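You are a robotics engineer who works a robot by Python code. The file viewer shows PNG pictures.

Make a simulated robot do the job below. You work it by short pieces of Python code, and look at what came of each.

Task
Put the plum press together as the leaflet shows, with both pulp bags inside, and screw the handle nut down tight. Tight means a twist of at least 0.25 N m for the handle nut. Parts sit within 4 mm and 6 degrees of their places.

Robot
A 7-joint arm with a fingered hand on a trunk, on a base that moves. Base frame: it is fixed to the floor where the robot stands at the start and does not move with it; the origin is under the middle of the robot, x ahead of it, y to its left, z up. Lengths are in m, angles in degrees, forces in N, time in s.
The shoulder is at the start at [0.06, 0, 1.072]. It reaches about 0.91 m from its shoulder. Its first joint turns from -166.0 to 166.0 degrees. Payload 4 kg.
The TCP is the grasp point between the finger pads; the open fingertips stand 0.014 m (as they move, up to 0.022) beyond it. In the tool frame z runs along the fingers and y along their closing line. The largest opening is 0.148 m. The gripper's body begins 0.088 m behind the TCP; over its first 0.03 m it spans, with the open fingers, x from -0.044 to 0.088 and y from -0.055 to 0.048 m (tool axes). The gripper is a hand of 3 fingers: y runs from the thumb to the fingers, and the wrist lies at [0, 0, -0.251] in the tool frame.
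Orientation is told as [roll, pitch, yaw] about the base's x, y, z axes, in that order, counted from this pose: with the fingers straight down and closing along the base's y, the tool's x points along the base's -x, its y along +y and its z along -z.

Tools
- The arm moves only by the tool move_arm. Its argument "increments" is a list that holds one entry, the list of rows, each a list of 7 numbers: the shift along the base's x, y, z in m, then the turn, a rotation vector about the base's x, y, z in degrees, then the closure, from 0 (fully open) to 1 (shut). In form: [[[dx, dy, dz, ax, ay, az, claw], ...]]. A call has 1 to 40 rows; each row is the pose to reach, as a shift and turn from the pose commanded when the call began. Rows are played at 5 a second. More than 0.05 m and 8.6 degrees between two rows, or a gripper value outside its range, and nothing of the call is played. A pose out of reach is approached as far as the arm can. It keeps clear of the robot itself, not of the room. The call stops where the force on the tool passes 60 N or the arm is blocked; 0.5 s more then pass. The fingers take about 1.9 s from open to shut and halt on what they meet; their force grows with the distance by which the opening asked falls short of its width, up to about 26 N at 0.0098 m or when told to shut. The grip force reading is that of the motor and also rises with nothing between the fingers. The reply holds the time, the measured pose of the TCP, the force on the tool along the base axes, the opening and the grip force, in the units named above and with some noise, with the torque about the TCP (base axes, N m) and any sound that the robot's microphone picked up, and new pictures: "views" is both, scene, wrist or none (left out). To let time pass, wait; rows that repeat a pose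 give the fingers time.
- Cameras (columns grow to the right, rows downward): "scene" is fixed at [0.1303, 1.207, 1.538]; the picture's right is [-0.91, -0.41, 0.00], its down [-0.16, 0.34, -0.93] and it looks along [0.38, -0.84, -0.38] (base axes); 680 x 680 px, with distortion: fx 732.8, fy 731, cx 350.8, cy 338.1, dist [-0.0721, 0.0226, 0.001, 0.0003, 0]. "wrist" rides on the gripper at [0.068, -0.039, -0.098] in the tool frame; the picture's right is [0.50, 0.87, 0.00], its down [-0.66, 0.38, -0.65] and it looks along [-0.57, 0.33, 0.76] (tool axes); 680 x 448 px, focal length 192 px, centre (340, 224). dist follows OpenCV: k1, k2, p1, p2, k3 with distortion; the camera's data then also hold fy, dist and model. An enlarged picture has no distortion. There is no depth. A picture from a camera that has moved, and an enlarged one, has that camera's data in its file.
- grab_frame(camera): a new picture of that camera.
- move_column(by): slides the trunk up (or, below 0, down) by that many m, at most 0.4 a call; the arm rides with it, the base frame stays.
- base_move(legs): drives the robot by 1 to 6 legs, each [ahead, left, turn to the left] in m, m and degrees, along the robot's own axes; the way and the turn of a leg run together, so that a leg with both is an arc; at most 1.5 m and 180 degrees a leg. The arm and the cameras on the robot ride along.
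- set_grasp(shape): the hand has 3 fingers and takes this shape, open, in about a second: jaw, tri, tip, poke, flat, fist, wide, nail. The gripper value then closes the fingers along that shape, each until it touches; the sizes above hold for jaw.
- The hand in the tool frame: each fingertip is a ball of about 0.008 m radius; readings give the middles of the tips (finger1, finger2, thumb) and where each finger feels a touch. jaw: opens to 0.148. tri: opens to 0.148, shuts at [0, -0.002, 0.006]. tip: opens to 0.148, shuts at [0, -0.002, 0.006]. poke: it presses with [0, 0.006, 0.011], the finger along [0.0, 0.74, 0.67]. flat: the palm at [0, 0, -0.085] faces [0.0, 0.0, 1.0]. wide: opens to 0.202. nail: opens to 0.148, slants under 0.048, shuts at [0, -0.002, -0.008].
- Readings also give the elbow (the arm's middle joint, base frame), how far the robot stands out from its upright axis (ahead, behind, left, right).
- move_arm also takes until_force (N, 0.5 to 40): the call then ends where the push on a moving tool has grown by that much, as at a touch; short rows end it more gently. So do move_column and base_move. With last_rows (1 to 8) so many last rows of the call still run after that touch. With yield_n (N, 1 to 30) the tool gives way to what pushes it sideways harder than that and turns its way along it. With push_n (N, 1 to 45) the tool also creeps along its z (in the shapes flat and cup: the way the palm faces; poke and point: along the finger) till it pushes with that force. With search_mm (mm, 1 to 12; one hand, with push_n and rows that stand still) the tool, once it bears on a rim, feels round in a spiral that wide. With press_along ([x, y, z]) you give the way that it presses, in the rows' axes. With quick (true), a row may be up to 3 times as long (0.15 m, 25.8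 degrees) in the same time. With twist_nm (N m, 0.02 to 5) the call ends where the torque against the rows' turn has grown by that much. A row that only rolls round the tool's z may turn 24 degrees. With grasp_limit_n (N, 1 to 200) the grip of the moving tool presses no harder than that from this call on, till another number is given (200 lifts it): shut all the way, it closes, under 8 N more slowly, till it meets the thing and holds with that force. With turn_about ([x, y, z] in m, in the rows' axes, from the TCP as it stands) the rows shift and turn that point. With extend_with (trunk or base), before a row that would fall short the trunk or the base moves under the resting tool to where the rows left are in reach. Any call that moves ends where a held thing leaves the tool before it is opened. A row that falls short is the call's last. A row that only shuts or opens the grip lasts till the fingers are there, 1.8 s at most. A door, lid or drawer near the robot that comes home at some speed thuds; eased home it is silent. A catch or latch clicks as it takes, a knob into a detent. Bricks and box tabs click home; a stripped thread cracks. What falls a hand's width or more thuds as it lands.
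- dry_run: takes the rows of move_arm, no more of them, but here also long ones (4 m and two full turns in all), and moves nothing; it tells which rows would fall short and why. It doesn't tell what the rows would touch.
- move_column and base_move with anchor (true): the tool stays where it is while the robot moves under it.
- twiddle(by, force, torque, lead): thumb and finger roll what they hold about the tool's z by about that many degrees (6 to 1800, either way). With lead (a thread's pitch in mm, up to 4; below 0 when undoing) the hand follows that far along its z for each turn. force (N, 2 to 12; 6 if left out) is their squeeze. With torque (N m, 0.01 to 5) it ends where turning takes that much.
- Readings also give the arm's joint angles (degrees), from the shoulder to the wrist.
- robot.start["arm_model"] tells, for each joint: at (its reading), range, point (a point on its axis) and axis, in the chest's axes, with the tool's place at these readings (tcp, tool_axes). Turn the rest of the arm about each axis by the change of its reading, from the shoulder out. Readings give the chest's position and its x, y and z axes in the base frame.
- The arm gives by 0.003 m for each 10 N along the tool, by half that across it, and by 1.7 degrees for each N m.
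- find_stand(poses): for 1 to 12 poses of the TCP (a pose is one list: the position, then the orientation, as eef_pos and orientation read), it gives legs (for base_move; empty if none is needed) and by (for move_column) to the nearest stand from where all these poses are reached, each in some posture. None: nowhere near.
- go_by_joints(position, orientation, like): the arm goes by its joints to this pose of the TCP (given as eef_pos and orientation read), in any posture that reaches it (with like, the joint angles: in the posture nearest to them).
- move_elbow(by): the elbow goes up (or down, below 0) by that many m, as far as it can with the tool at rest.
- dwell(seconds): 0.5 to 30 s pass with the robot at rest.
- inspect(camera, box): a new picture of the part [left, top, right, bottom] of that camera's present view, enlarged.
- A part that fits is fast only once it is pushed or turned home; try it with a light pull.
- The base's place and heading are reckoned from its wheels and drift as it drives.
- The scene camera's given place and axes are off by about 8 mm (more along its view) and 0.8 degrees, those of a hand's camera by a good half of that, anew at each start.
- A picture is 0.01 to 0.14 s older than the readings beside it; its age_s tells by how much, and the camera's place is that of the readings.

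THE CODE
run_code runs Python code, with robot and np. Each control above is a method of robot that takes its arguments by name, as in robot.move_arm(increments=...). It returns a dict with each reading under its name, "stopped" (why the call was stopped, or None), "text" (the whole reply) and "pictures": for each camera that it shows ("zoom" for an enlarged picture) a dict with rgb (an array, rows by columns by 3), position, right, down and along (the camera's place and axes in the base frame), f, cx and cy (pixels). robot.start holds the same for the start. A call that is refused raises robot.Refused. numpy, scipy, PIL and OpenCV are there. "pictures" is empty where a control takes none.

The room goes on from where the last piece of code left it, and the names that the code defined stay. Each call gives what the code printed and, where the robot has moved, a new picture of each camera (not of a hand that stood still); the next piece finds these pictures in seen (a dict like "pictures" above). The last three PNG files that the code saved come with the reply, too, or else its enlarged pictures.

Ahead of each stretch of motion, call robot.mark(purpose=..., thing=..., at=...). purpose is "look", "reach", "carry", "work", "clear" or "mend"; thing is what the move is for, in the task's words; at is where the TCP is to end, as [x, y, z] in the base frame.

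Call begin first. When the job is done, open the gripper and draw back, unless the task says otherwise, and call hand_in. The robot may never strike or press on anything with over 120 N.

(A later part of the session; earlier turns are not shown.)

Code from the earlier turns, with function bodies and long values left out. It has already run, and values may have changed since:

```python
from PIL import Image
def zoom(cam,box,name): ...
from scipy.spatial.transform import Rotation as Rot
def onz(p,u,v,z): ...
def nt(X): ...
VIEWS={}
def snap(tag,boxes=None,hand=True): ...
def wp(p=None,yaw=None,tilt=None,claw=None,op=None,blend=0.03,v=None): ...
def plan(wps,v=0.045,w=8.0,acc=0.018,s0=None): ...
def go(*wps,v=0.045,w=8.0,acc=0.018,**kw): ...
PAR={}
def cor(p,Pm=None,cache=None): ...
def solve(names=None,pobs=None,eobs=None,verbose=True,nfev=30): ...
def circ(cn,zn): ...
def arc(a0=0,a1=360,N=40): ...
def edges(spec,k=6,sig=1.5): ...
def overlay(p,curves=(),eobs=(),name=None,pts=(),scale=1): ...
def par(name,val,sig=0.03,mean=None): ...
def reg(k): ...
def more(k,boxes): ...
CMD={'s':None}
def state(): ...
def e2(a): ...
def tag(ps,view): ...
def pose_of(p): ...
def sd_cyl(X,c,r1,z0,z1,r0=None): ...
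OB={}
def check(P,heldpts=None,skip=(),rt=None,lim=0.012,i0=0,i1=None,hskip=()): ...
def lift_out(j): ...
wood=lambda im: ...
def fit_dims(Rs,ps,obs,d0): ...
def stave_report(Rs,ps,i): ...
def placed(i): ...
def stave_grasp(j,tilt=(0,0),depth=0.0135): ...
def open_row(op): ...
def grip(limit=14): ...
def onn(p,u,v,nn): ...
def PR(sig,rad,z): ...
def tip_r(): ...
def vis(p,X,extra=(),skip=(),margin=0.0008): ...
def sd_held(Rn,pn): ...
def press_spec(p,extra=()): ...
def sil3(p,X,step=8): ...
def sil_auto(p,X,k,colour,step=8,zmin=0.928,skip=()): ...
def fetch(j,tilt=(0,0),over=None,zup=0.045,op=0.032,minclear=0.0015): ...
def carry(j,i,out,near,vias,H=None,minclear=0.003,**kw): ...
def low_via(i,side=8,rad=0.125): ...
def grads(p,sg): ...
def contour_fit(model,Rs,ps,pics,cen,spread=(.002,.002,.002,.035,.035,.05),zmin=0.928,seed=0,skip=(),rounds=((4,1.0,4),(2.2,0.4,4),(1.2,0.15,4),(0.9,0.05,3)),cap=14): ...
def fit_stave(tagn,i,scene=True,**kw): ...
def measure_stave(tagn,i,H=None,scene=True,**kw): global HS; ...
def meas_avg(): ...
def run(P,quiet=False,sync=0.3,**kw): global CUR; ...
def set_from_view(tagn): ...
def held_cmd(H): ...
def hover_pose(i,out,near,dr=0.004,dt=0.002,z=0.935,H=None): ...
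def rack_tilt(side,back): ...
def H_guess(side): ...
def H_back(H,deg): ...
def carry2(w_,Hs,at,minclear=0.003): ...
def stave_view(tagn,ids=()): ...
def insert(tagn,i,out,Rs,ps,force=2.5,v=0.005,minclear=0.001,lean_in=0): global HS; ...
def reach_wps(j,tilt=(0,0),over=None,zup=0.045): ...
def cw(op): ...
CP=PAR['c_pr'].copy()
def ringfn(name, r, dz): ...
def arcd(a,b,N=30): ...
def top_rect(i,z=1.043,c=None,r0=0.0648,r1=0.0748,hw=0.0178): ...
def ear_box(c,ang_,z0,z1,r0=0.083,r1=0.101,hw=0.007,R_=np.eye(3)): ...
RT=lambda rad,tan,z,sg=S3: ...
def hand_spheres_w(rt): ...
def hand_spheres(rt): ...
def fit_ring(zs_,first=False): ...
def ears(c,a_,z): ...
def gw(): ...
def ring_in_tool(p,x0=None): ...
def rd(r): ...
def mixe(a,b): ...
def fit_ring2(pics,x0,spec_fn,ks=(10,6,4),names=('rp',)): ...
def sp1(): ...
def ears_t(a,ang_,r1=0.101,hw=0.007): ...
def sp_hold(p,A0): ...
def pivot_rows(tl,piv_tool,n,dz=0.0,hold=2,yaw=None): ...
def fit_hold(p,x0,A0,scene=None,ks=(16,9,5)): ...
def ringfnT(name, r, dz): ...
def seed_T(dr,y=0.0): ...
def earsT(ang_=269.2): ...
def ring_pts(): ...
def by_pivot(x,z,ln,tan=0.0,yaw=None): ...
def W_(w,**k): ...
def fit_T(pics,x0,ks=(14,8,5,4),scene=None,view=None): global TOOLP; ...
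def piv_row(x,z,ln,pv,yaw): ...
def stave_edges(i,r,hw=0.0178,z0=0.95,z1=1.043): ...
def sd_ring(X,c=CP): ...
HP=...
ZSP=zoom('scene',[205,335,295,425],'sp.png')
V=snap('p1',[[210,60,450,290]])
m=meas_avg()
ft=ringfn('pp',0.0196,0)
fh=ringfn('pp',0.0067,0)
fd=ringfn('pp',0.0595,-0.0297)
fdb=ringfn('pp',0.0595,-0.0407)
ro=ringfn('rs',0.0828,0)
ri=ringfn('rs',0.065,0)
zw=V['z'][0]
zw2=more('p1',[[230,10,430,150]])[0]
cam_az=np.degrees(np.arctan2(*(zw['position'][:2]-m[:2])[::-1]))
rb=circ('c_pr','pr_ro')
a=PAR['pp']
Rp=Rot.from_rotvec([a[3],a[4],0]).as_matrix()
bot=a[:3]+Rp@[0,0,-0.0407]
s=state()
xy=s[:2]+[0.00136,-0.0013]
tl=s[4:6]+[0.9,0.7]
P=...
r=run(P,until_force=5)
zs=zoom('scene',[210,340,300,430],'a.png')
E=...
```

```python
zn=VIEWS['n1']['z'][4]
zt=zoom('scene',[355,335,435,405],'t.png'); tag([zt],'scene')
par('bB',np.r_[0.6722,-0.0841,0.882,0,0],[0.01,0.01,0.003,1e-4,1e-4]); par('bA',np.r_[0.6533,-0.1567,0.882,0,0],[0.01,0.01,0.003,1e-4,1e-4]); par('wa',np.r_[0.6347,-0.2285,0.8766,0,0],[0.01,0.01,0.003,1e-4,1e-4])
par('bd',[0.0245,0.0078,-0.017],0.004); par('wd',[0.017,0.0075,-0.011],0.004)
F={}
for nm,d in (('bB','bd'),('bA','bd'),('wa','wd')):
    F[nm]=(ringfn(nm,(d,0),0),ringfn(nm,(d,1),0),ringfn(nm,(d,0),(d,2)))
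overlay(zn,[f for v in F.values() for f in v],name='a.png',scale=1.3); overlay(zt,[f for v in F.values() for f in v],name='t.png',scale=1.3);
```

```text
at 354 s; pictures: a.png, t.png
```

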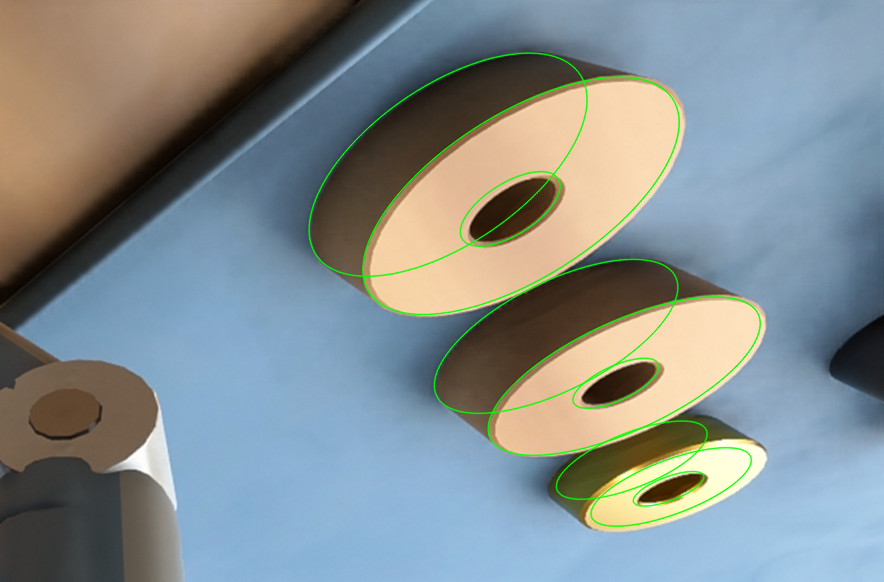

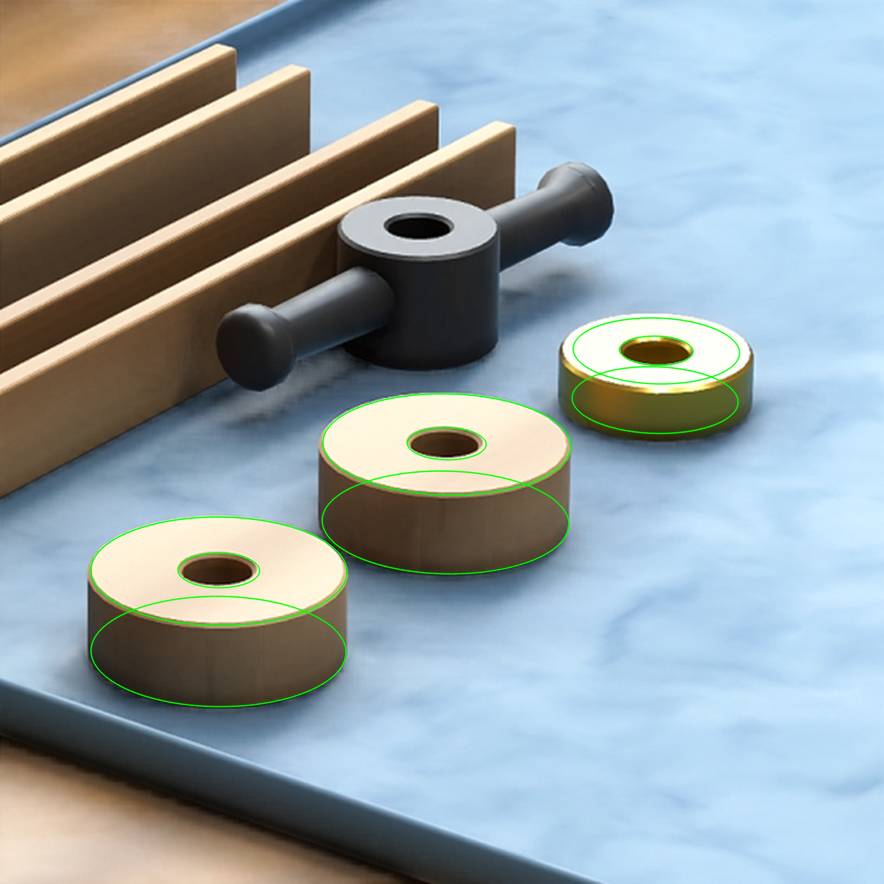

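```python
PAR['wd'][:]=[0.0198,0.0075,-0.011]; par('wd',[0.0198,0.0075,-0.011],0.002); par('bd',[0.025,0.0078,-0.017],0.002)
E=[]
for k in (5,3):
    E=[]
    for nm in F:
        E+=edges([(zt,F[nm][0],arcd(215,375,16),nm),(zt,F[nm][2],arcd(45,190,16),nm),(zt,F[nm][1],arc(0,360,14),nm),(zn,F[nm][0],arcd(170,330,16),nm),(zn,F[nm][1],arc(0,360,14),nm),(zn,F[nm][2],arcd(20,130,12),nm)],k=k)
    solve(['bB','bA','wa','bd','wd'],[],E,verbose=k==3)
BB,BA,WA=[PAR[k][:2].copy() for k in ('bB','bA','wa')]
OB['blockA']=lambda X:sd_cyl(X,BA,0.025,0.865,0.882); OB['blockB']=lambda X:sd_cyl(X,BB,0.025,0.865,0.882); OB['washer']=lambda X:sd_cyl(X,WA,0.02,0.865,0.876)
print(nt(np.r_[BB,0]),nt(np.r_[BA,0]),nt(np.r_[WA,0]),nt(PAR['nut']))
o=cor(zt)
for u,v,z in ((0,682,0.872),(300,790,0.872),(550,880,0.872),(0,735,0.861),(300,850,0.861)):
    print(nt(onz(o,u/1.3,v/1.3,z)))
```

```text
cost 157.7 n 276
  bB [ 0.6725 -0.0858  0.8815 -0.     -0.    ] +- [0.0001 0.0003 0.0002 0.0001 0.0001]
  bA [ 0.6536 -0.1577  0.8819 -0.     -0.    ] +- [0.0001 0.0004 0.0002 0.0001 0.0001]
  wa [ 0.6349 -0.2293  0.8763 -0.     -0.    ] +- [0.0001 0.0005 0.0002 0.0001 0.0001]
  bd [ 0.0247  0.0068 -0.0176] +- [0.0001 0.0001 0.0001]
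  wd [ 0.0195  0.0067 -0.0117] +- [0.0002 0.0001 0.0002]
[0.6724 0.0865 0.    ] [0.6723 0.0122 0.    ] [ 0.6722 -0.0619  0.    ] [ 0.7295 -0.058   0.8905]
[0.687  0.1361 0.872 ]
[0.6153 0.1379 0.872 ]
[0.5586 0.1394 0.872 ]
[0.6869 0.1363 0.861 ]
[0.6137 0.1399 0.861 ]
at 354 s; pictures: none, as the robot has not moved
```

```python
def sd_rim(X):
    q=np.array([nt(x) for x in X]); return np.hypot(np.maximum(np.abs(q[:,1]-0.135)-0.004,0),np.maximum(q[:,2]-0.872,0))+np.maximum(0.45-q[:,0],0)
OB['rim']=sd_rim
OB['plate']=lambda X:np.minimum(sd_cyl(X,CP,0.06,0.9987,1.0097),sd_cyl(X,CP,0.0196,1.0,1.0394))
robot.mark(purpose='clear',thing='pressing plate',at=[float(CP[0]),float(CP[1]),1.125])
r=open_row(0.048); print(rd(r))
s=state(); YB=-232.0
P=plan([wp(np.r_[CP+[0.0005,-0.0005],1.145],tilt=(0,0),blend=0.022,v=0.03),
        wp(np.r_[0.693,0.12,1.09],blend=0.09),
        wp(np.r_[BB+[0.002,0.015],0.965],yaw=YB,op=0.06,blend=0.03),
        wp(np.r_[BB,0.925],v=0.025)])
check(P,lim=0.02)
s0=state(); CMD['s']=P[-1].copy(); check(plan([wp(np.r_[BB,0.8825])],v=0.01),lim=0.02); CMD['s']=s0
```

```text
{'z': 1.0314, 'F': ['[-0.26, 0.16, 0.5]'], 'T': [0.0, 0.0, 0.0], 'touch': [], 'tips': [[0.0269, 0.0161, 0.0058], [-0.0269, 0.0163, 0.0063], [0.0, -0.0326, 0.0067]], 'op': 0.0481, 'gf': 0.0, 'st': None}
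16 rows; reach 0.6128 at 4.0; near: {'spindle': (np.float64(15.8), 0.0, 'h38'), 'pl1': (np.float64(14.1), 0.0, 'h10'), 'pl2': (np.float64(15.6), 0.0, 'h10'), 'pl4': (np.float64(14.0), 0.0, 'h2'), 'pl5': (np.float64(10.7), 0.0, 'h2'), 'pl8': (np.float64(12.4), 0.0, 'h18'), 'ring': (np.float64(7.9), 0.0, 'h3'), 'plate': (np.float64(5.1), 0.0, 'h8')}
5 rows; reach 0.5031 at 0.0; near: {'tray': (np.float64(3.0), 5.0, 'h0'), 'blockA': (np.float64(3.9), 5.0, 'h1'), 'blockB': (np.float64(6.5), 4.75, 'h8'), 'rim': (np.float64(4.0), 5.0, 'h16')}
at 356 s; pictures: scene, wrist
```

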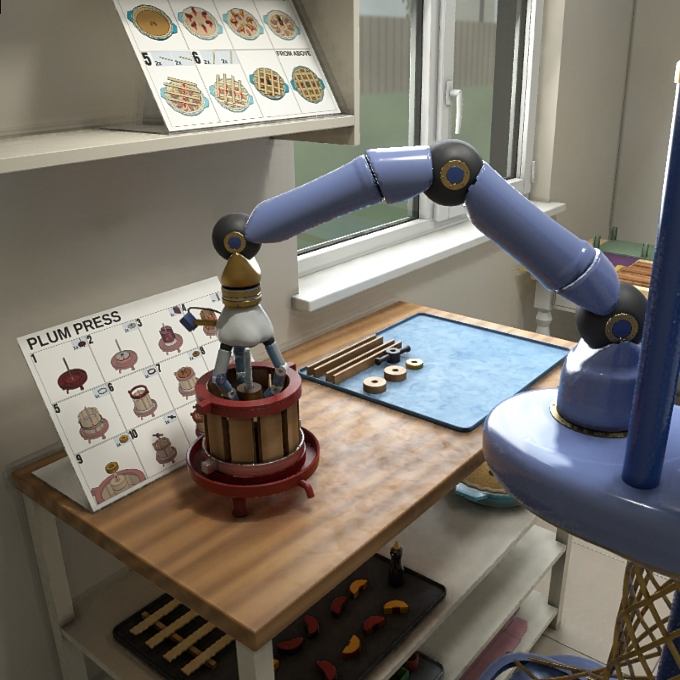

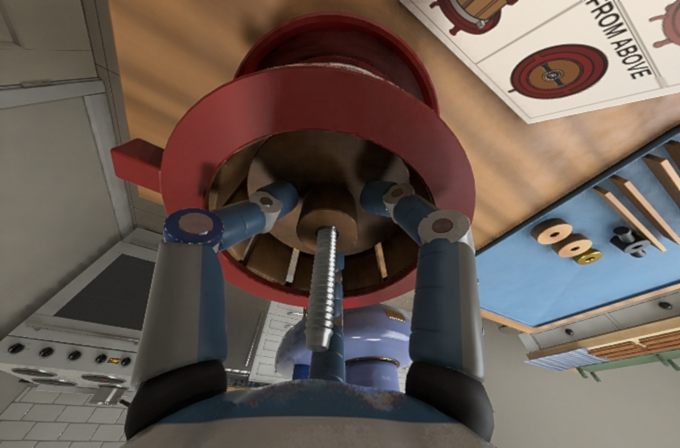

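```python
robot.mark(purpose='reach',thing='first wooden block',at=[float(BB[0]),float(BB[1]),0.883])
r=run(P)
V=snap('p2',[[250,110,490,290]]); reg('p2'); zw=V['z'][0]
overlay(zw,[f for v in F.values() for f in v],name='b.png',scale=1.3)
zs=zoom('scene',[205,335,295,425],'a.png'); tag([zs],'scene')
for k in (6,4):
    E=edges([(zs,ft,arcd(20,260,24),'st'),(zs,ft,arcd(330,380,6),'st3')],k=k); solve(['pp'],[],E,verbose=k==4)
overlay(zs,[ft,fd,ro,ri],E,name='a.png');
```

```text
t 359.2 p [0.6721, -0.0905, 0.9224] yaw -231.9 tilt [-0.1  0.1] F [0.2, 0.1, 0.1] T [0.0, 0.01, 0.02] op 0.0593 gf 0.1 q [0.7, 42.0, -7.5, 94.0, 7.1, 44.5, 115.4] trunk 0.001
   tips [[0.0329, 0.0192, 0.0061], [-0.0317, 0.0198, 0.0056], [-0.0002, -0.0381, 0.0058]]
   tcp [ 0.6723 -0.0898  0.9229] meas-cmd [-0.2 -4.  -2.1] [ 0.1 -0.   0.1]
cost 11.5 n 35
  pp [ 0.7187  0.3273  1.0392 -0.0122 -0.0113] +- [0.0004 0.0006 0.0003 0.0055 0.0052]
at 359 s; pictures: scene, wrist, b.png, a.png
```

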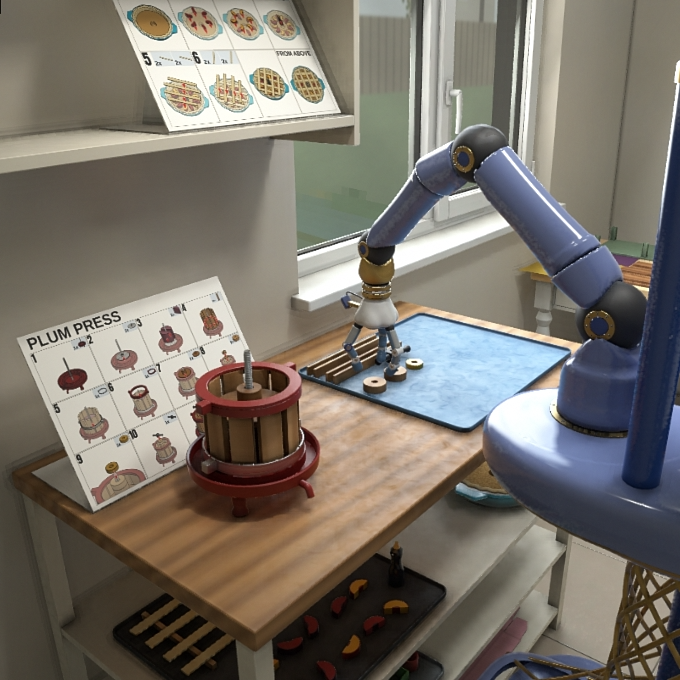

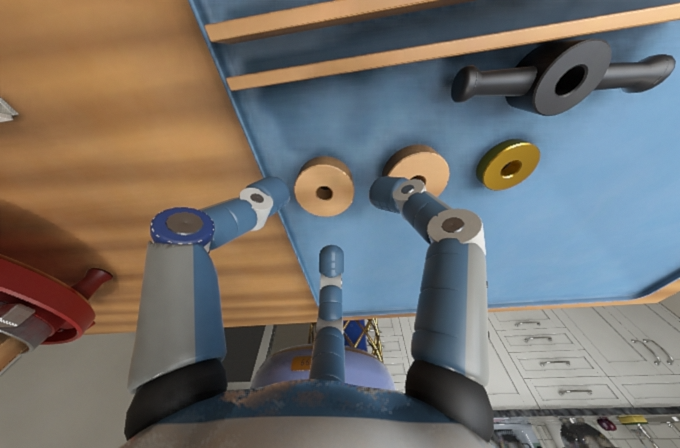

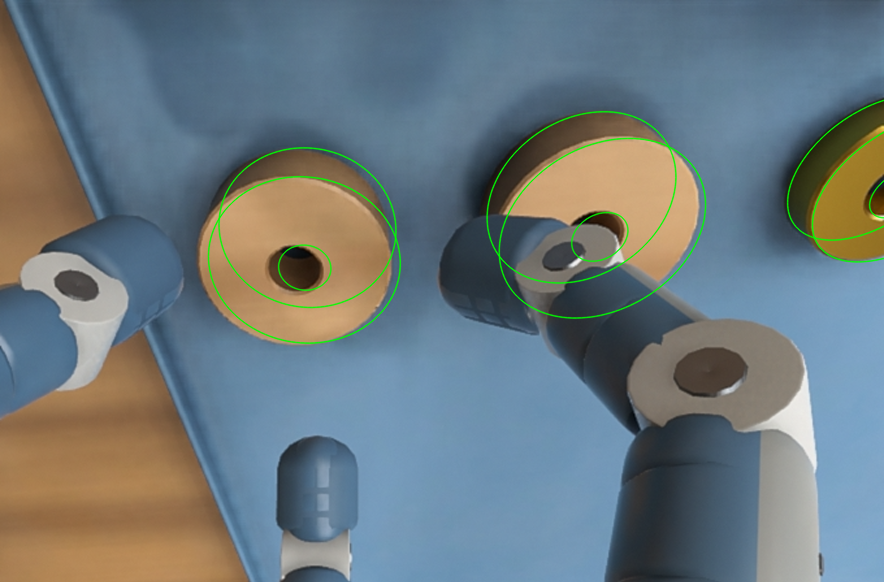

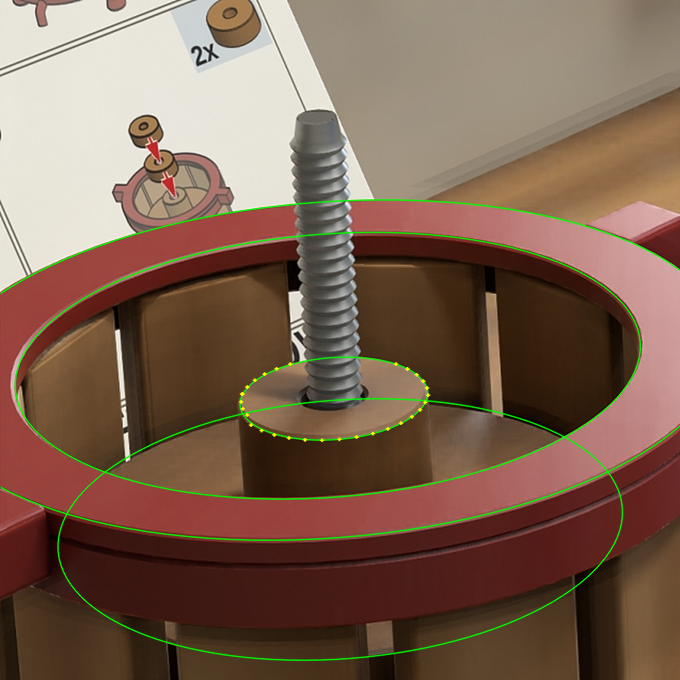

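```python
import inspect as _i
zw2=more('p2',[[430,20,680,200]])[0]
def fit_disc(nm,d,zw,az,arcs=None,verbose=True,ks=(9,5,3)):
    f0,f1,f2=F[nm]
    for k in ks:
        E=edges([(zw,f0,arcd(az+95,az+265,22),nm),(zw,f1,arcd(az+95,az+265,10),nm+'h'),(zw,f1,arcd(az-80,az+80,10),nm+'h2'),(zw,f2,arcd(az-60,az+60,12),nm+'b')] if arcs is None else arcs,k=k)
        solve([nm],[],E,verbose=verbose and k==ks[-1])
    return E
par('bB',np.r_[BB+[0.0005,0.002],0.882,0,0],[0.01,0.01,0.0007,1e-4,1e-4])
m=meas_avg(); az=np.degrees(np.arctan2(*(zw['position'][:2]-m[:2])[::-1]))
E=fit_disc('bB','bd',zw,az)
overlay(zw,F['bB'],E,name='b.png',scale=1.3); Image.fromarray(zw2['rgb']).save('c.png')
print(m, state())
```

```text
cost 4.7 n 59
  bB [ 0.6734 -0.0834  0.8822  0.      0.    ] +- [0.0002 0.0002 0.0004 0.0001 0.0001]
[   0.6723   -0.0898    0.9229 -231.9392   -0.0131    0.1122    0.594 ] [   0.6724   -0.087     0.9244 -231.9818   -0.0039    0.0337    0.594 ]
at 359 s; pictures: b.png, c.png
```

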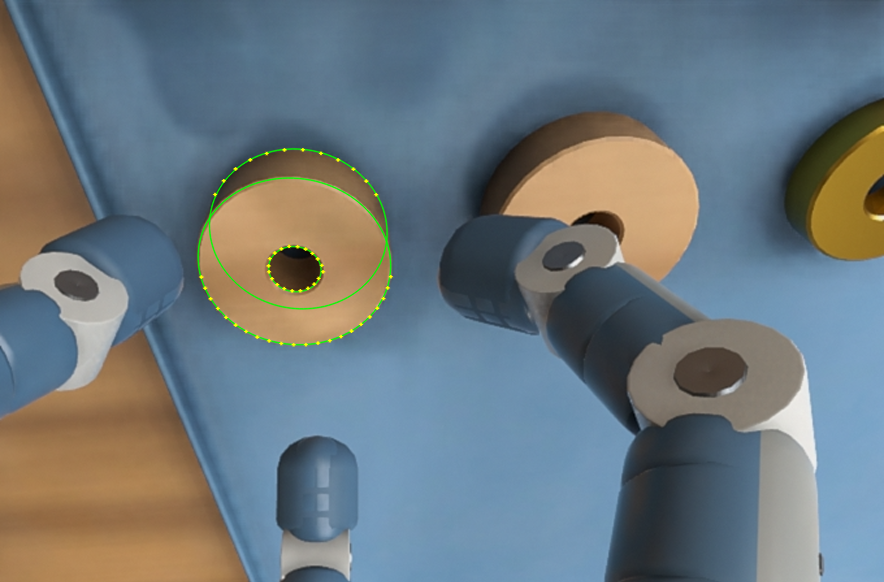

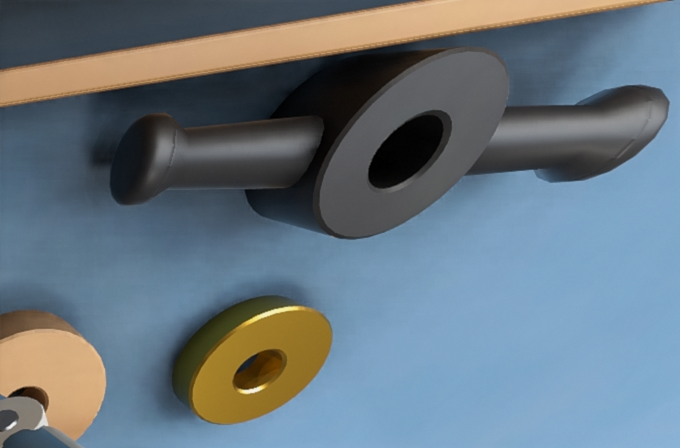

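```python
Rt,Pt=pose_of(zw); print(Pt, pose_of(V['full'])[1], pose_of(zw2)[1])
CMD['s'][:3]=(Pt+m[:3])/2; CMD['s'][:2]=Pt[:2]
BB=PAR['bB'][:2].copy()
robot.mark(purpose='reach',thing='first wooden block',at=[float(BB[0]),float(BB[1]),0.8828])
r=go(wp(np.r_[BB,0.905],blend=0.008),wp(np.r_[BB,0.8828]),v=0.012,acc=0.008); print(rd(r))
```

```text
[ 0.6725 -0.089   0.9234] [ 0.6725 -0.089   0.9234] [ 0.6725 -0.089   0.9234]
t 360.6 p [0.6758, -0.0806, 0.883] yaw -231.9 tilt [-0.1  0.1] F [-0.2, -0.2, 0.3] T [0.04, -0.03, -0.01] op 0.0593 gf 0.1 q [-0.2, 46.5, -7.1, 94.3, 8.0, 39.8, 115.8] trunk 0.001
   tips [[0.0329, 0.0192, 0.0061], [-0.0317, 0.0198, 0.0056], [-0.0002, -0.0381, 0.0058]]
   tcp [ 0.6752 -0.0801  0.8825] meas-cmd [ 1.8  3.3 -0.3] [ 0.1 -0.1  0.1]
{'z': 0.883, 'F': [], 'T': [0.04, -0.03, -0.01], 'touch': [], 'tips': [[0.0329, 0.0192, 0.0061], [-0.0317, 0.0198, 0.0056], [-0.0002, -0.0381, 0.0058]], 'op': 0.0593, 'gf': 0.1, 'st': None}
at 361 s; pictures: scene, wrist
```

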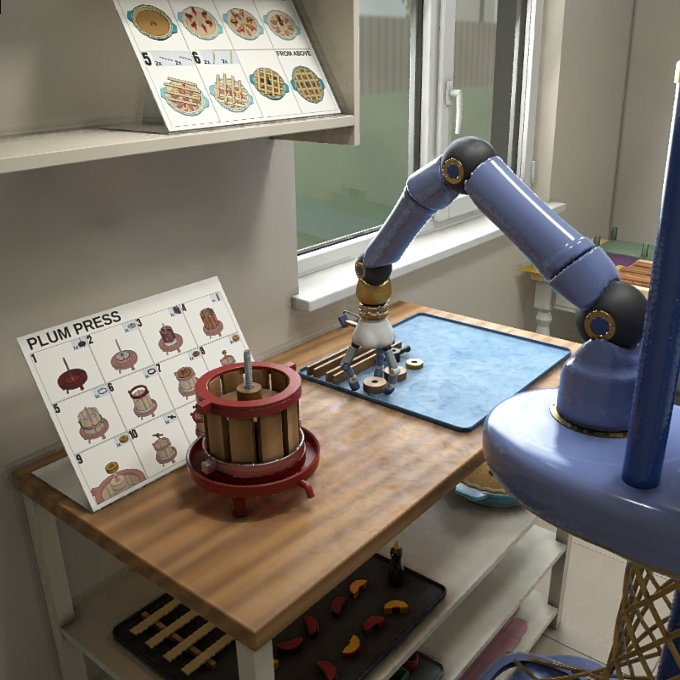

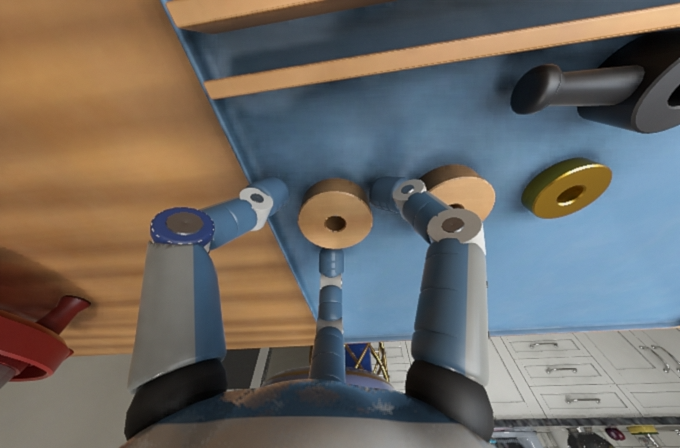

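```python
s=state(); CMD['s'][:2]=m_[:2] if (m_:=meas_avg()) is not None else 0
s=state(); q=s.copy(); q[:2]=BB+[0.0003,0.0005]
q1=q.copy(); q1[6]=s[6]; q[6]=1
r=run(np.array([q1,q,q,q,q,q]),grasp_limit_n=14); print(rd(r))
V=snap('p3',[[250,140,430,290]]); reg('p3'); zw=V['z'][0]
Rt,Pt=pose_of(zw); par('bB',np.r_[Pt[:2],0.882,0,0],[0.01,0.01,0.0007,0.01,0.01])
E=fit_disc('bB','bd',zw,az); print(Rt.T@(PAR['bB'][:3]-Pt))
overlay(zw,F['bB'],E,name='b.png');
```

```text
t 362.2 p [0.6728, -0.084, 0.8819] yaw -231.8 tilt [-0.1  0.1] F [-0.1, -0.1, 0.1] T [-0.03, 0.0, -0.01] op 0.045 gf 13.6 q [0.2, 46.4, -7.1, 94.6, 8.0, 39.6, 115.4] trunk 0.001
   tips [[0.026, 0.0152, 0.005], [-0.0256, 0.014, 0.0049], [0.0005, -0.0288, 0.0046]]
   > mean force: [-0.12, 0.11, 0.23]
   > touch: [[0.0226, 0.0123, 0.0056], [-0.0215, 0.0104, 0.0052], [0.0011, -0.0239, 0.0049]]
   tcp [ 0.6723 -0.0832  0.8826] meas-cmd [-1.4 -0.2 -0.1] [ 0.1 -0.  -0. ]
{'z': 0.8819, 'F': ['[-0.12, 0.11, 0.23]'], 'T': [-0.03, 0.0, -0.01], 'touch': ['[[0.0226, 0.0123, 0.0056], [-0.0215, 0.0104, 0.0052], [0.0011, -0.0239, 0.0049]]'], 'tips': [[0.026, 0.0152, 0.005], [-0.0256, 0.014, 0.0049], [0.0005, -0.0288, 0.0046]], 'op': 0.045, 'gf': 13.6, 'st': None}
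cost 12.3 n 59
  bB [ 0.6717 -0.0844  0.8829  0.0103  0.0088] +- [0.0002 0.0001 0.0002 0.0072 0.0067]
[0.0016 0.0014 0.0004]
at 362 s; pictures: scene, wrist, b.png
```

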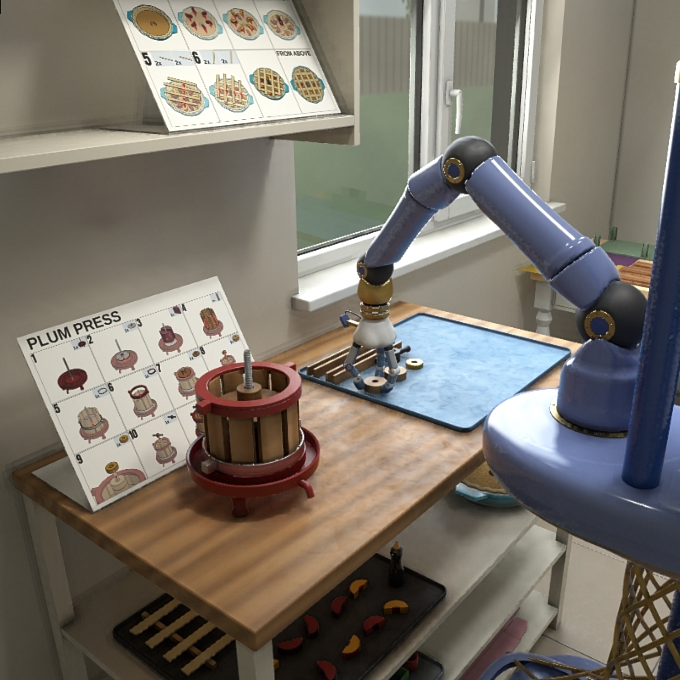

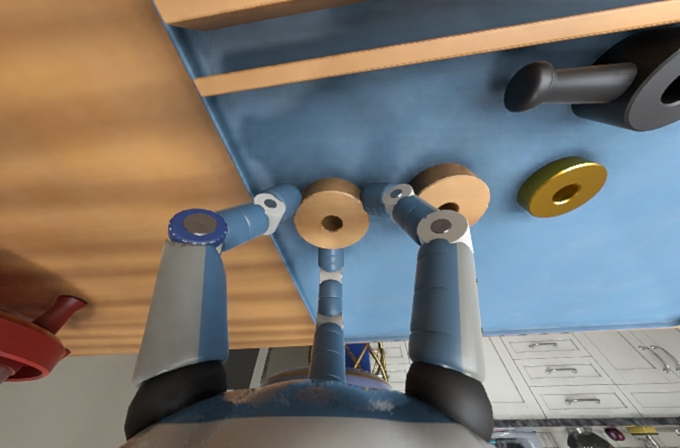

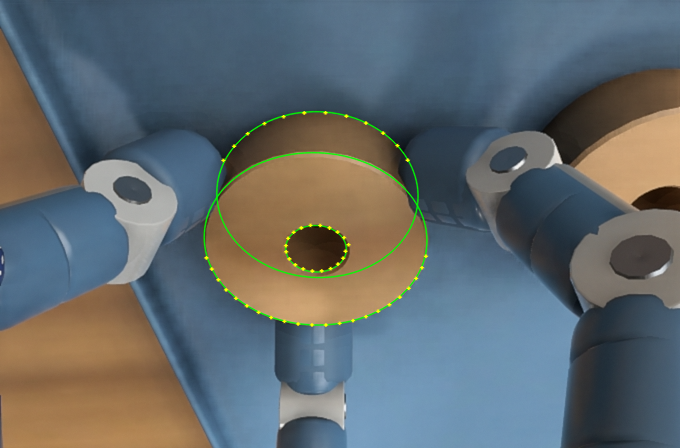

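```python
OB.pop('blockB',None)
def disc_pts(r,z0,z1): return np.array([np.r_[e2(a)*rr,dz] for a in range(0,360,20) for dz in (z0,z1) for rr in (r,r/2,0)])
HP=disc_pts(0.025,0,0.018)
def carry_to_spindle(zt_,HP,off=(0,0),yaw=-195):
    s=state()
    P=plan([wp(s[:3]+[0.001,0.006,0.075],blend=0.045,v=0.03),
        wp(np.r_[0.702,0.18,zt_+0.008],blend=0.07),
        wp(np.r_[CP+off,zt_],yaw=yaw,v=0.03)],v=0.045,acc=0.012)
    check(P,HP,lim=0.02,i0=2); return P
P=carry_to_spindle(1.132,HP)
robot.mark(purpose='carry',thing='first wooden block',at=[float(CP[0]),float(CP[1]),1.057])
r=run(P); print(rd(r))
def sp_side(sgn,az,r=0.0055,z0=1.04,z1=1.09):
    d=e2(az+90)*sgn*r
    return lambda Pm,s: np.stack([np.full_like(s,Pm['c_pr'][0]+d[0]),np.full_like(s,Pm['c_pr'][1]+d[1]),z0+(z1-z0)*s],1)
V=snap('p4',[[240,70,420,270]]); reg('p4'); zw=V['z'][0]
zs=zoom('scene',[200,305,300,405],'a.png'); tag([zs],'scene')
Rt,Pt=pose_of(zw); par('bB',np.r_[Pt[:2],Pt[2]-0.0004,0,0],[0.01,0.01,0.002,0.05,0.05])
overlay(zw,list(F['bB'])+[ft,ri,fd],name='b.png',scale=1.3); overlay(zs,list(F['bB'])+[ft],name='a.png',pts=[np.r_[CP,1.103]],scale=1.2);
```

```text
17 rows; reach 0.6127 at 17.0; near: {'spindle': (np.float64(11.0), 17.0, 'held')}
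t 366.2 p [0.7181, 0.3265, 1.1327] yaw -195.1 tilt [-0.2  0.1] F [-0.3, -0.1, -0.1] T [-0.02, 0.0, 0.01] op 0.0452 gf 13.8 q [-38.1, 38.9, 3.2, 59.2, -2.1, 82.2, 130.7] trunk 0.001
   tips [[0.026, 0.0152, 0.005], [-0.025, 0.0142, 0.0053], [0.0005, -0.0288, 0.0046]]
   > touch: [[0.0215, 0.0127, 0.0041], [-0.0198, 0.0115, 0.0054], [0.0004, -0.0243, 0.0051]]
   tcp [0.7175 0.3263 1.1334] meas-cmd [-1.1 -0.8  1.4] [-0.1 -0.2 -0. ]
{'z': 1.1327, 'F': [], 'T': [-0.02, 0.0, 0.01], 'touch': ['[[0.0215, 0.0127, 0.0041], [-0.0198, 0.0115, 0.0054], [0.0004, -0.0243, 0.0051]]'], 'tips': [[0.026, 0.0152, 0.005], [-0.025, 0.0142, 0.0053], [0.0005, -0.0288, 0.0046]], 'op': 0.0452, 'gf': 13.8, 'st': None}
at 366 s; pictures: scene, wrist, b.png, a.png
```

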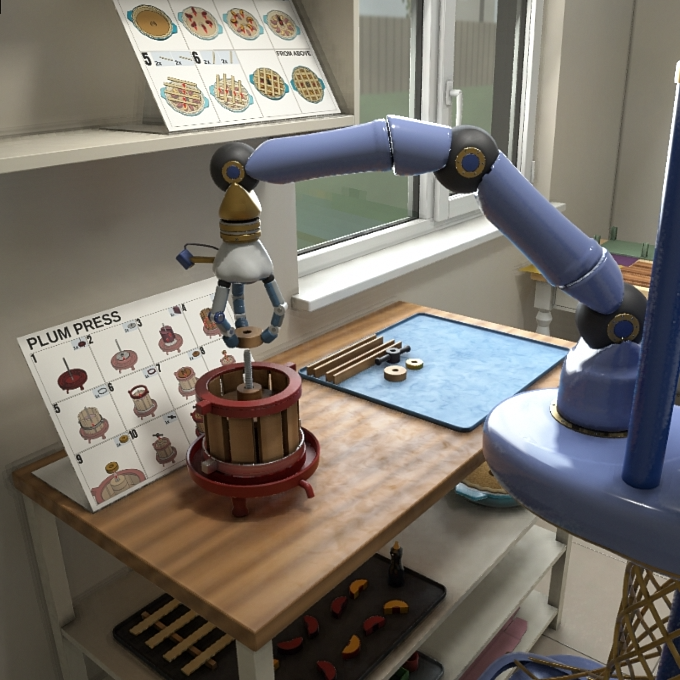

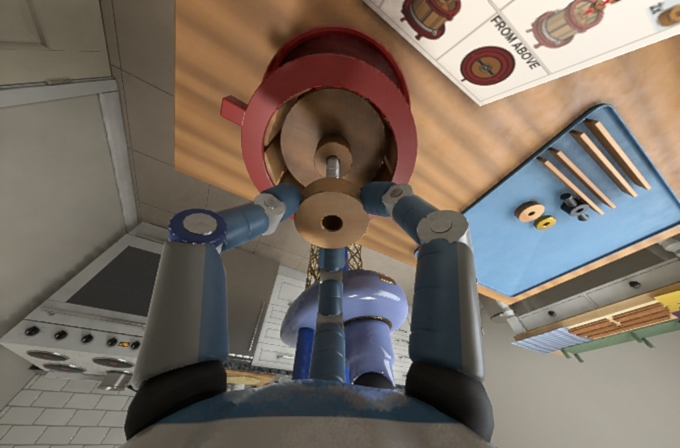

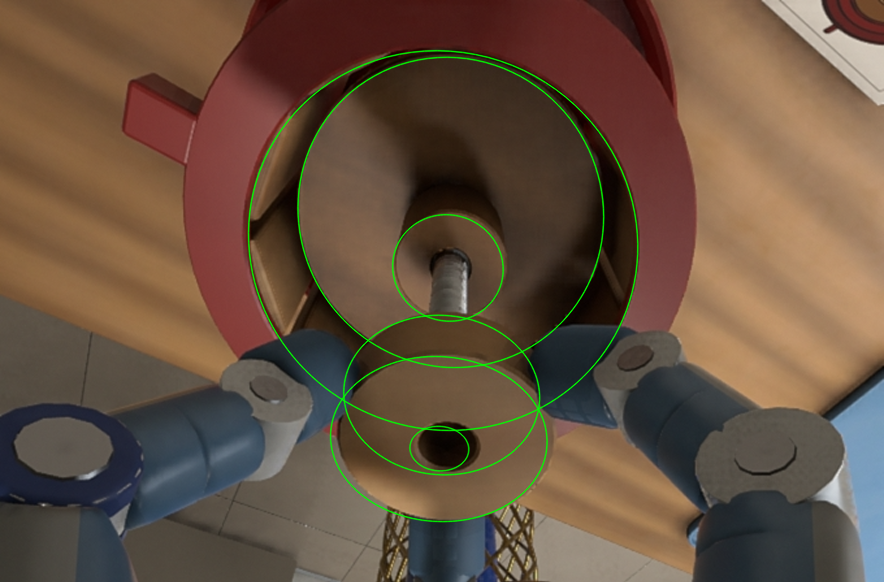

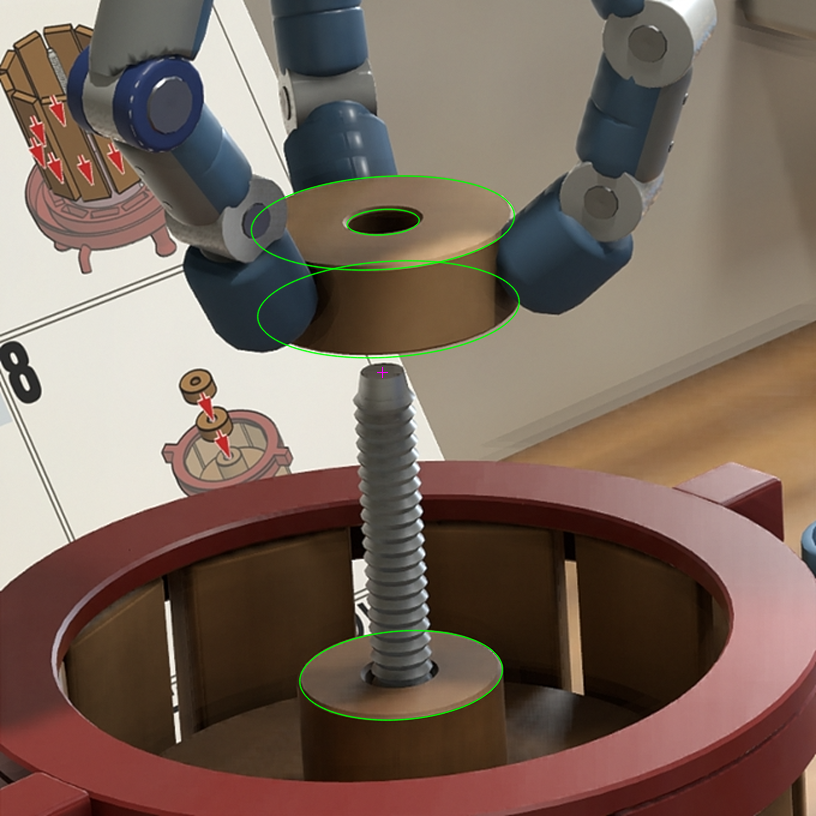

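```python
def fit_over(nm,vtag,zw,zs,refs,sd_arcs=((40,150),(60,140))):
    f0,f1,f2=F[nm]; Rt,Pt=pose_of(zw); az=np.degrees(np.arctan2(*(zw['position'][:2]-Pt[:2])[::-1]))
    for k in (9,5,3):
        E=edges([(zw,f0,arcd(az+90,az+270,22),nm),(zw,f1,arc(0,360,20),nm+'h'),(zw,f2,arcd(az-45,az+45,10),nm+'b'),
                 (zs,f0,arcd(200,400,20),'s0'),(zs,f1,arc(0,360,16),'s1'),(zs,f2,arcd(90,200,14),'s2')]+[(zw,f,arcd(az+a,az+b,n),'ref') for f,a,b,n in refs],k=k)
        solve([nm,'v_'+vtag],[],E,verbose=2 if k==3 else False)
    a=PAR[nm]; print('top off',(a[:2]-CP)*1000,'tilt',np.degrees(a[3:]),'z',a[2],'tcp',Pt)
    overlay(zw,list(F[nm])+[r_[0] for r_ in refs],E,name='b.png',scale=1.3); overlay(zs,list(F[nm]),E,name='a.png',pts=[np.r_[CP,1.103]],scale=1.2)
    return a
a=fit_over('bB','p4',zw,zs,[(ft,-130,130,24),(fd,-110,110,24),(ri,-120,120,30),(ro,-100,-40,8),(ro,70,110,8)])
```

```text
cost 71.8 n 184
  bB [0.7175 0.3249 1.1334 0.0014 0.0217] +- [0.0001 0.0002 0.0001 0.005  0.0057]
  v_p4 [-0.0006  0.0003 -0.     -0.      0.0008 -0.0002] +- [0.0002 0.0002 0.0002 0.0009 0.0009 0.001 ]
top off [-1.0845 -2.2571] tilt [0.0776 1.2405] z 1.1334364185187122 tcp [0.7168 0.3262 1.134 ]
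at 366 s; pictures: b.png, a.png
```

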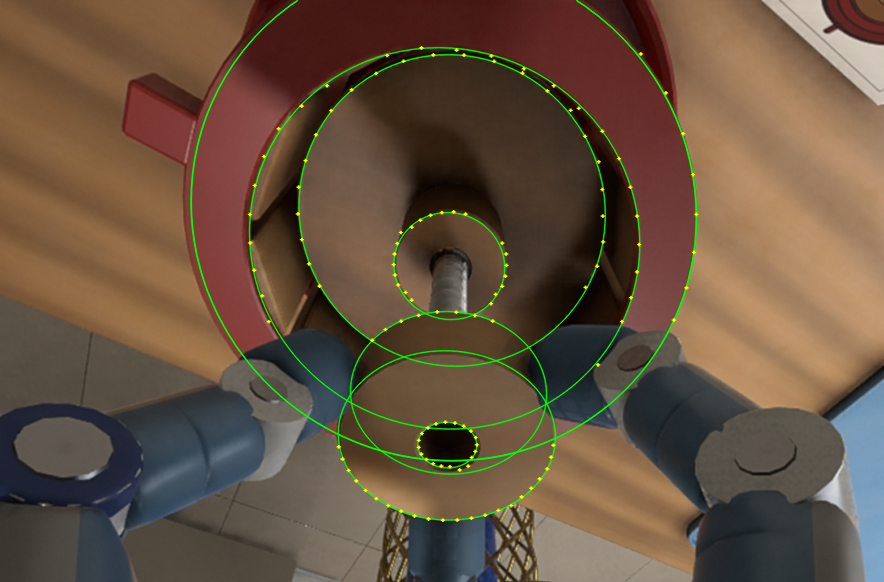

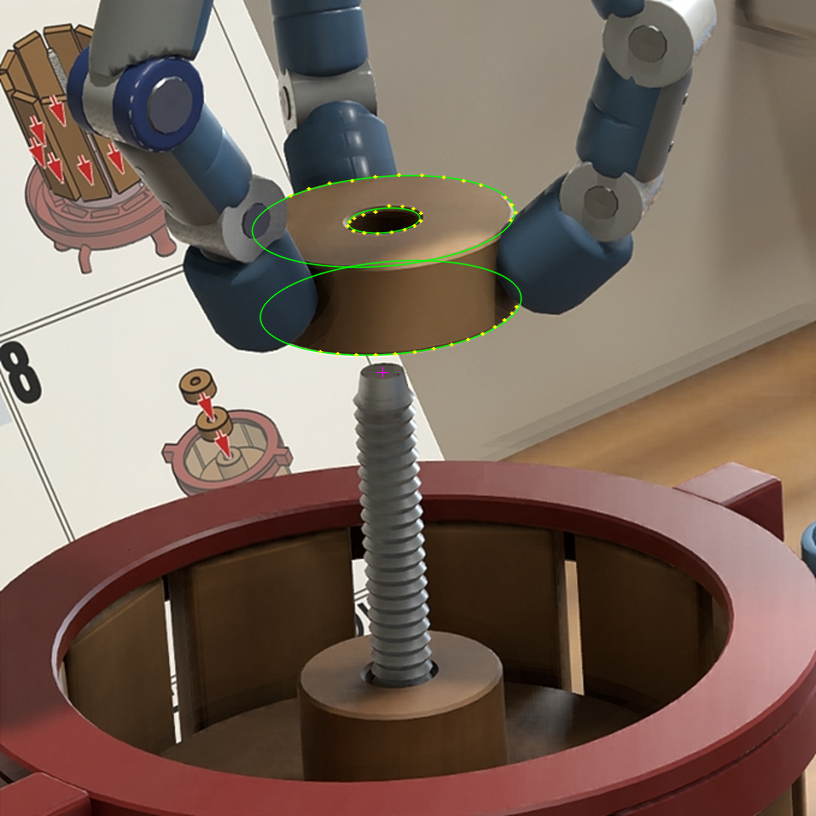

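```python
def thread_down(xy,z_in,z_end,tl=None,uf=4):
    s=state()
    P=plan([wp(np.r_[xy,s[2]-0.007],tilt=tl,blend=0,v=0.005),wp(np.r_[xy,z_in],blend=0,v=0.004),wp(np.r_[xy,z_end+0.009],blend=0,v=0.005),wp(np.r_[xy,z_end],v=0.0025)],v=0.005,w=1.0,acc=0.004)
    P=np.vstack([P,P[-1:]])
    return run(P,until_force=uf)
xy=np.array([0.7185,0.3289])
robot.mark(purpose='carry',thing='first wooden block',at=[float(xy[0]),float(xy[1]),1.057])
r=thread_down(xy,1.113,1.0545,tl=(0,-0.5)); print(rd(r))
zs=zoom('scene',[200,325,300,425],'a.png')
```

```text
t 370.8 p [0.7172, 0.3285, 1.0578] yaw -195.1 tilt [ 0.  -0.3] F [-0.2, -0.1, 1.6] T [-0.04, -0.04, -0.01] op 0.045 gf 14.0 q [-37.1, 40.9, 4.9, 69.3, -3.5, 69.5, 131.9] trunk 0.001
   tips [[0.0271, 0.0146, 0.0044], [-0.024, 0.0147, 0.0053], [0.0005, -0.0288, 0.0046]]
   > touch: [[0.0218, 0.012, 0.0047], [-0.0196, 0.0111, 0.0052], [0.0015, -0.0256, 0.0041]]
   > stopped in row 20: the force on the tool changed by as much as was asked; the commanded pose now lies on the row's line, as far along as the tool got
   tcp [0.7172 0.3285 1.0572] meas-cmd [-1.3 -0.4 -0. ] [-0.1  0.   0.1]
{'z': 1.0578, 'F': [], 'T': [-0.04, -0.04, -0.01], 'touch': ['[[0.0218, 0.012, 0.0047], [-0.0196, 0.0111, 0.0052], [0.0015, -0.0256, 0.0041]]'], 'tips': [[0.0271, 0.0146, 0.0044], [-0.024, 0.0147, 0.0053], [0.0005, -0.0288, 0.0046]], 'op': 0.045, 'gf': 14.0, 'st': "stopped in row 20: the force on the tool changed by as much as was asked; the commanded pose now lies on the row's line, as far along as the tool got"}
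at 371 s; pictures: scene, wrist, a.png
```

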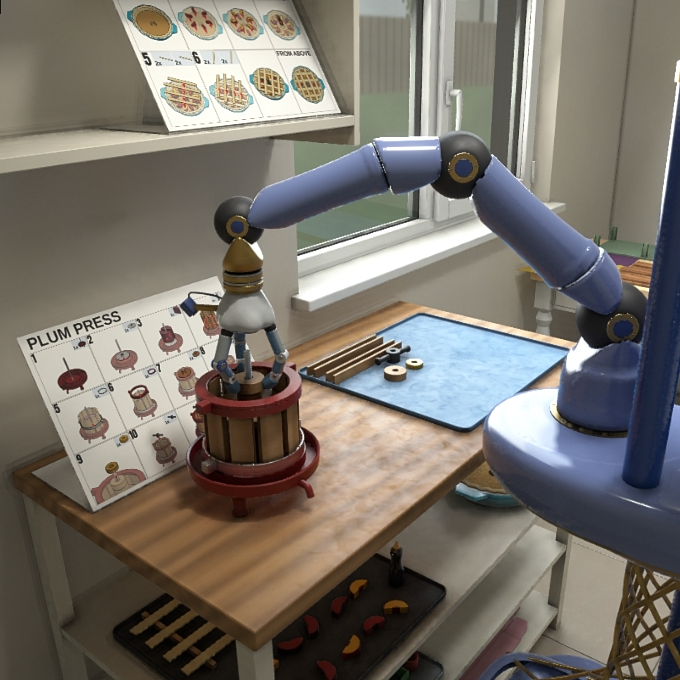

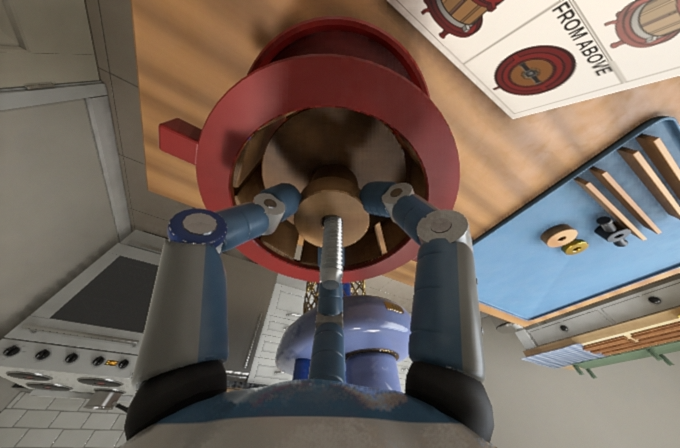

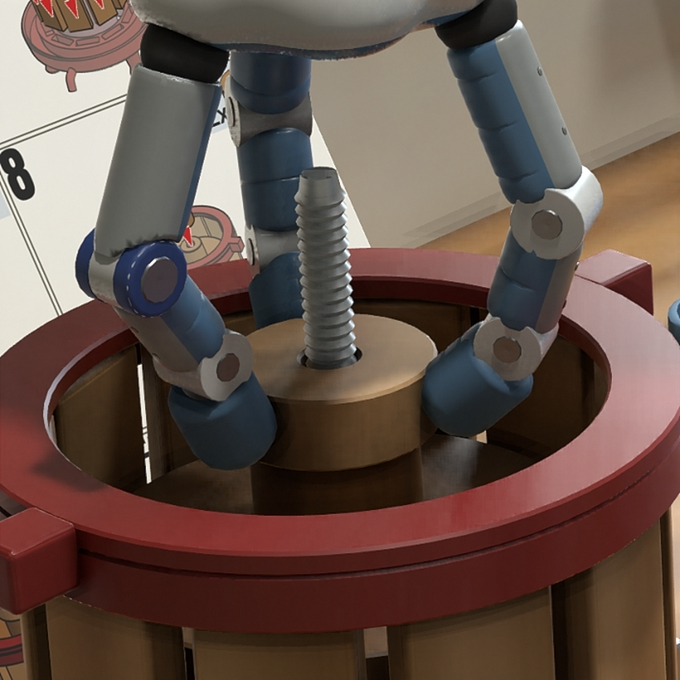

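```python
OB['stack']=lambda X:sd_cyl(X,CP,0.025,1.039,STK[0])
STK=[1.057]
robot.mark(purpose='clear',thing='first wooden block',at=[float(CP[0]),float(CP[1]),1.13])
r=open_row(0.061); print(rd(r))
BA=BA+[0,0.0013]
def to_tray(c,z,yaw,op):
    P=plan([wp(np.r_[CP,1.145],tilt=(0,0),blend=0.022,v=0.03),
        wp(np.r_[0.690,0.10,1.085],blend=0.09),
        wp(np.r_[c+[0.001,0.004],z+0.045],yaw=yaw,op=op,blend=0.03),
        wp(np.r_[c,z],v=0.018)],acc=0.012)
    check(P,lim=0.02); return P
P=to_tray(BA,0.915,YB,0.061)
robot.mark(purpose='reach',thing='second wooden block',at=[float(BA[0]),float(BA[1]),0.883])
r=run(P)
V=snap('p5',[[250,110,490,290],[380,10,640,180]]); reg('p5'); zw=V['z'][0]
par('bA',np.r_[BA,0.882,0,0],[0.01,0.01,0.0007,1e-4,1e-4])
Rt,Pt=pose_of(zw); az=np.degrees(np.arctan2(*(zw['position'][:2]-Pt[:2])[::-1]))
E=fit_disc('bA','bd',zw,az); print(Pt,state(),(PAR['bA'][:2]-Pt[:2])*1000)
overlay(zw,F['bA'],E,name='b.png'); Image.fromarray(V['z'][1]['rgb']).save('c.png')
```

```text
{'z': 1.0563, 'F': ['[0.15, -0.11, 0.82]'], 'T': [0.0, -0.02, -0.01], 'touch': [], 'tips': [[0.0329, 0.0186, 0.0057], [-0.0336, 0.0191, 0.0058], [-0.0003, -0.0385, 0.0059]], 'op': 0.0612, 'gf': 0.1, 'st': None}
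18 rows; reach 0.6073 at 4.0; near: {'spindle': (np.float64(15.8), 4.75, 'h16'), 'pl1': (np.float64(15.5), 0.0, 'h8'), 'pl2': (np.float64(18.6), 0.0, 'h8'), 'pl5': (np.float64(16.9), 0.0, 'h0'), 'pl8': (np.float64(13.7), 0.0, 'h16'), 'ring': (np.float64(12.5), 0.0, 'h16'), 'plate': (np.float64(15.4), 0.0, 'h0'), 'stack': (np.float64(5.6), 0.0, 'h0')}
t 376.0 p [0.653, -0.1581, 0.9146] yaw -231.9 tilt [0.3 0.2] F [-0.3, -0.3, -0.1] T [-0.01, -0.01, 0.03] op 0.0613 gf 0.0 q [7.5, 45.0, -9.3, 90.5, 9.4, 45.6, 105.9] trunk 0.001
   tips [[0.0329, 0.0186, 0.0057], [-0.0336, 0.0191, 0.0058], [-0.0003, -0.0385, 0.0059]]
   tcp [ 0.6536 -0.158   0.9149] meas-cmd [-0.  -1.6 -0.1] [0.2 0.3 0.2]
cost 3.0 n 59
  bA [ 0.6549 -0.1572  0.8821  0.      0.    ] +- [0.0002 0.0002 0.0004 0.0001 0.0001]
[ 0.6542 -0.1579  0.9151] [   0.6536   -0.1569    0.915  -231.9409    0.0877    0.0571    0.5873] [0.732  0.6767]
at 376 s; pictures: scene, wrist, b.png, c.png
```

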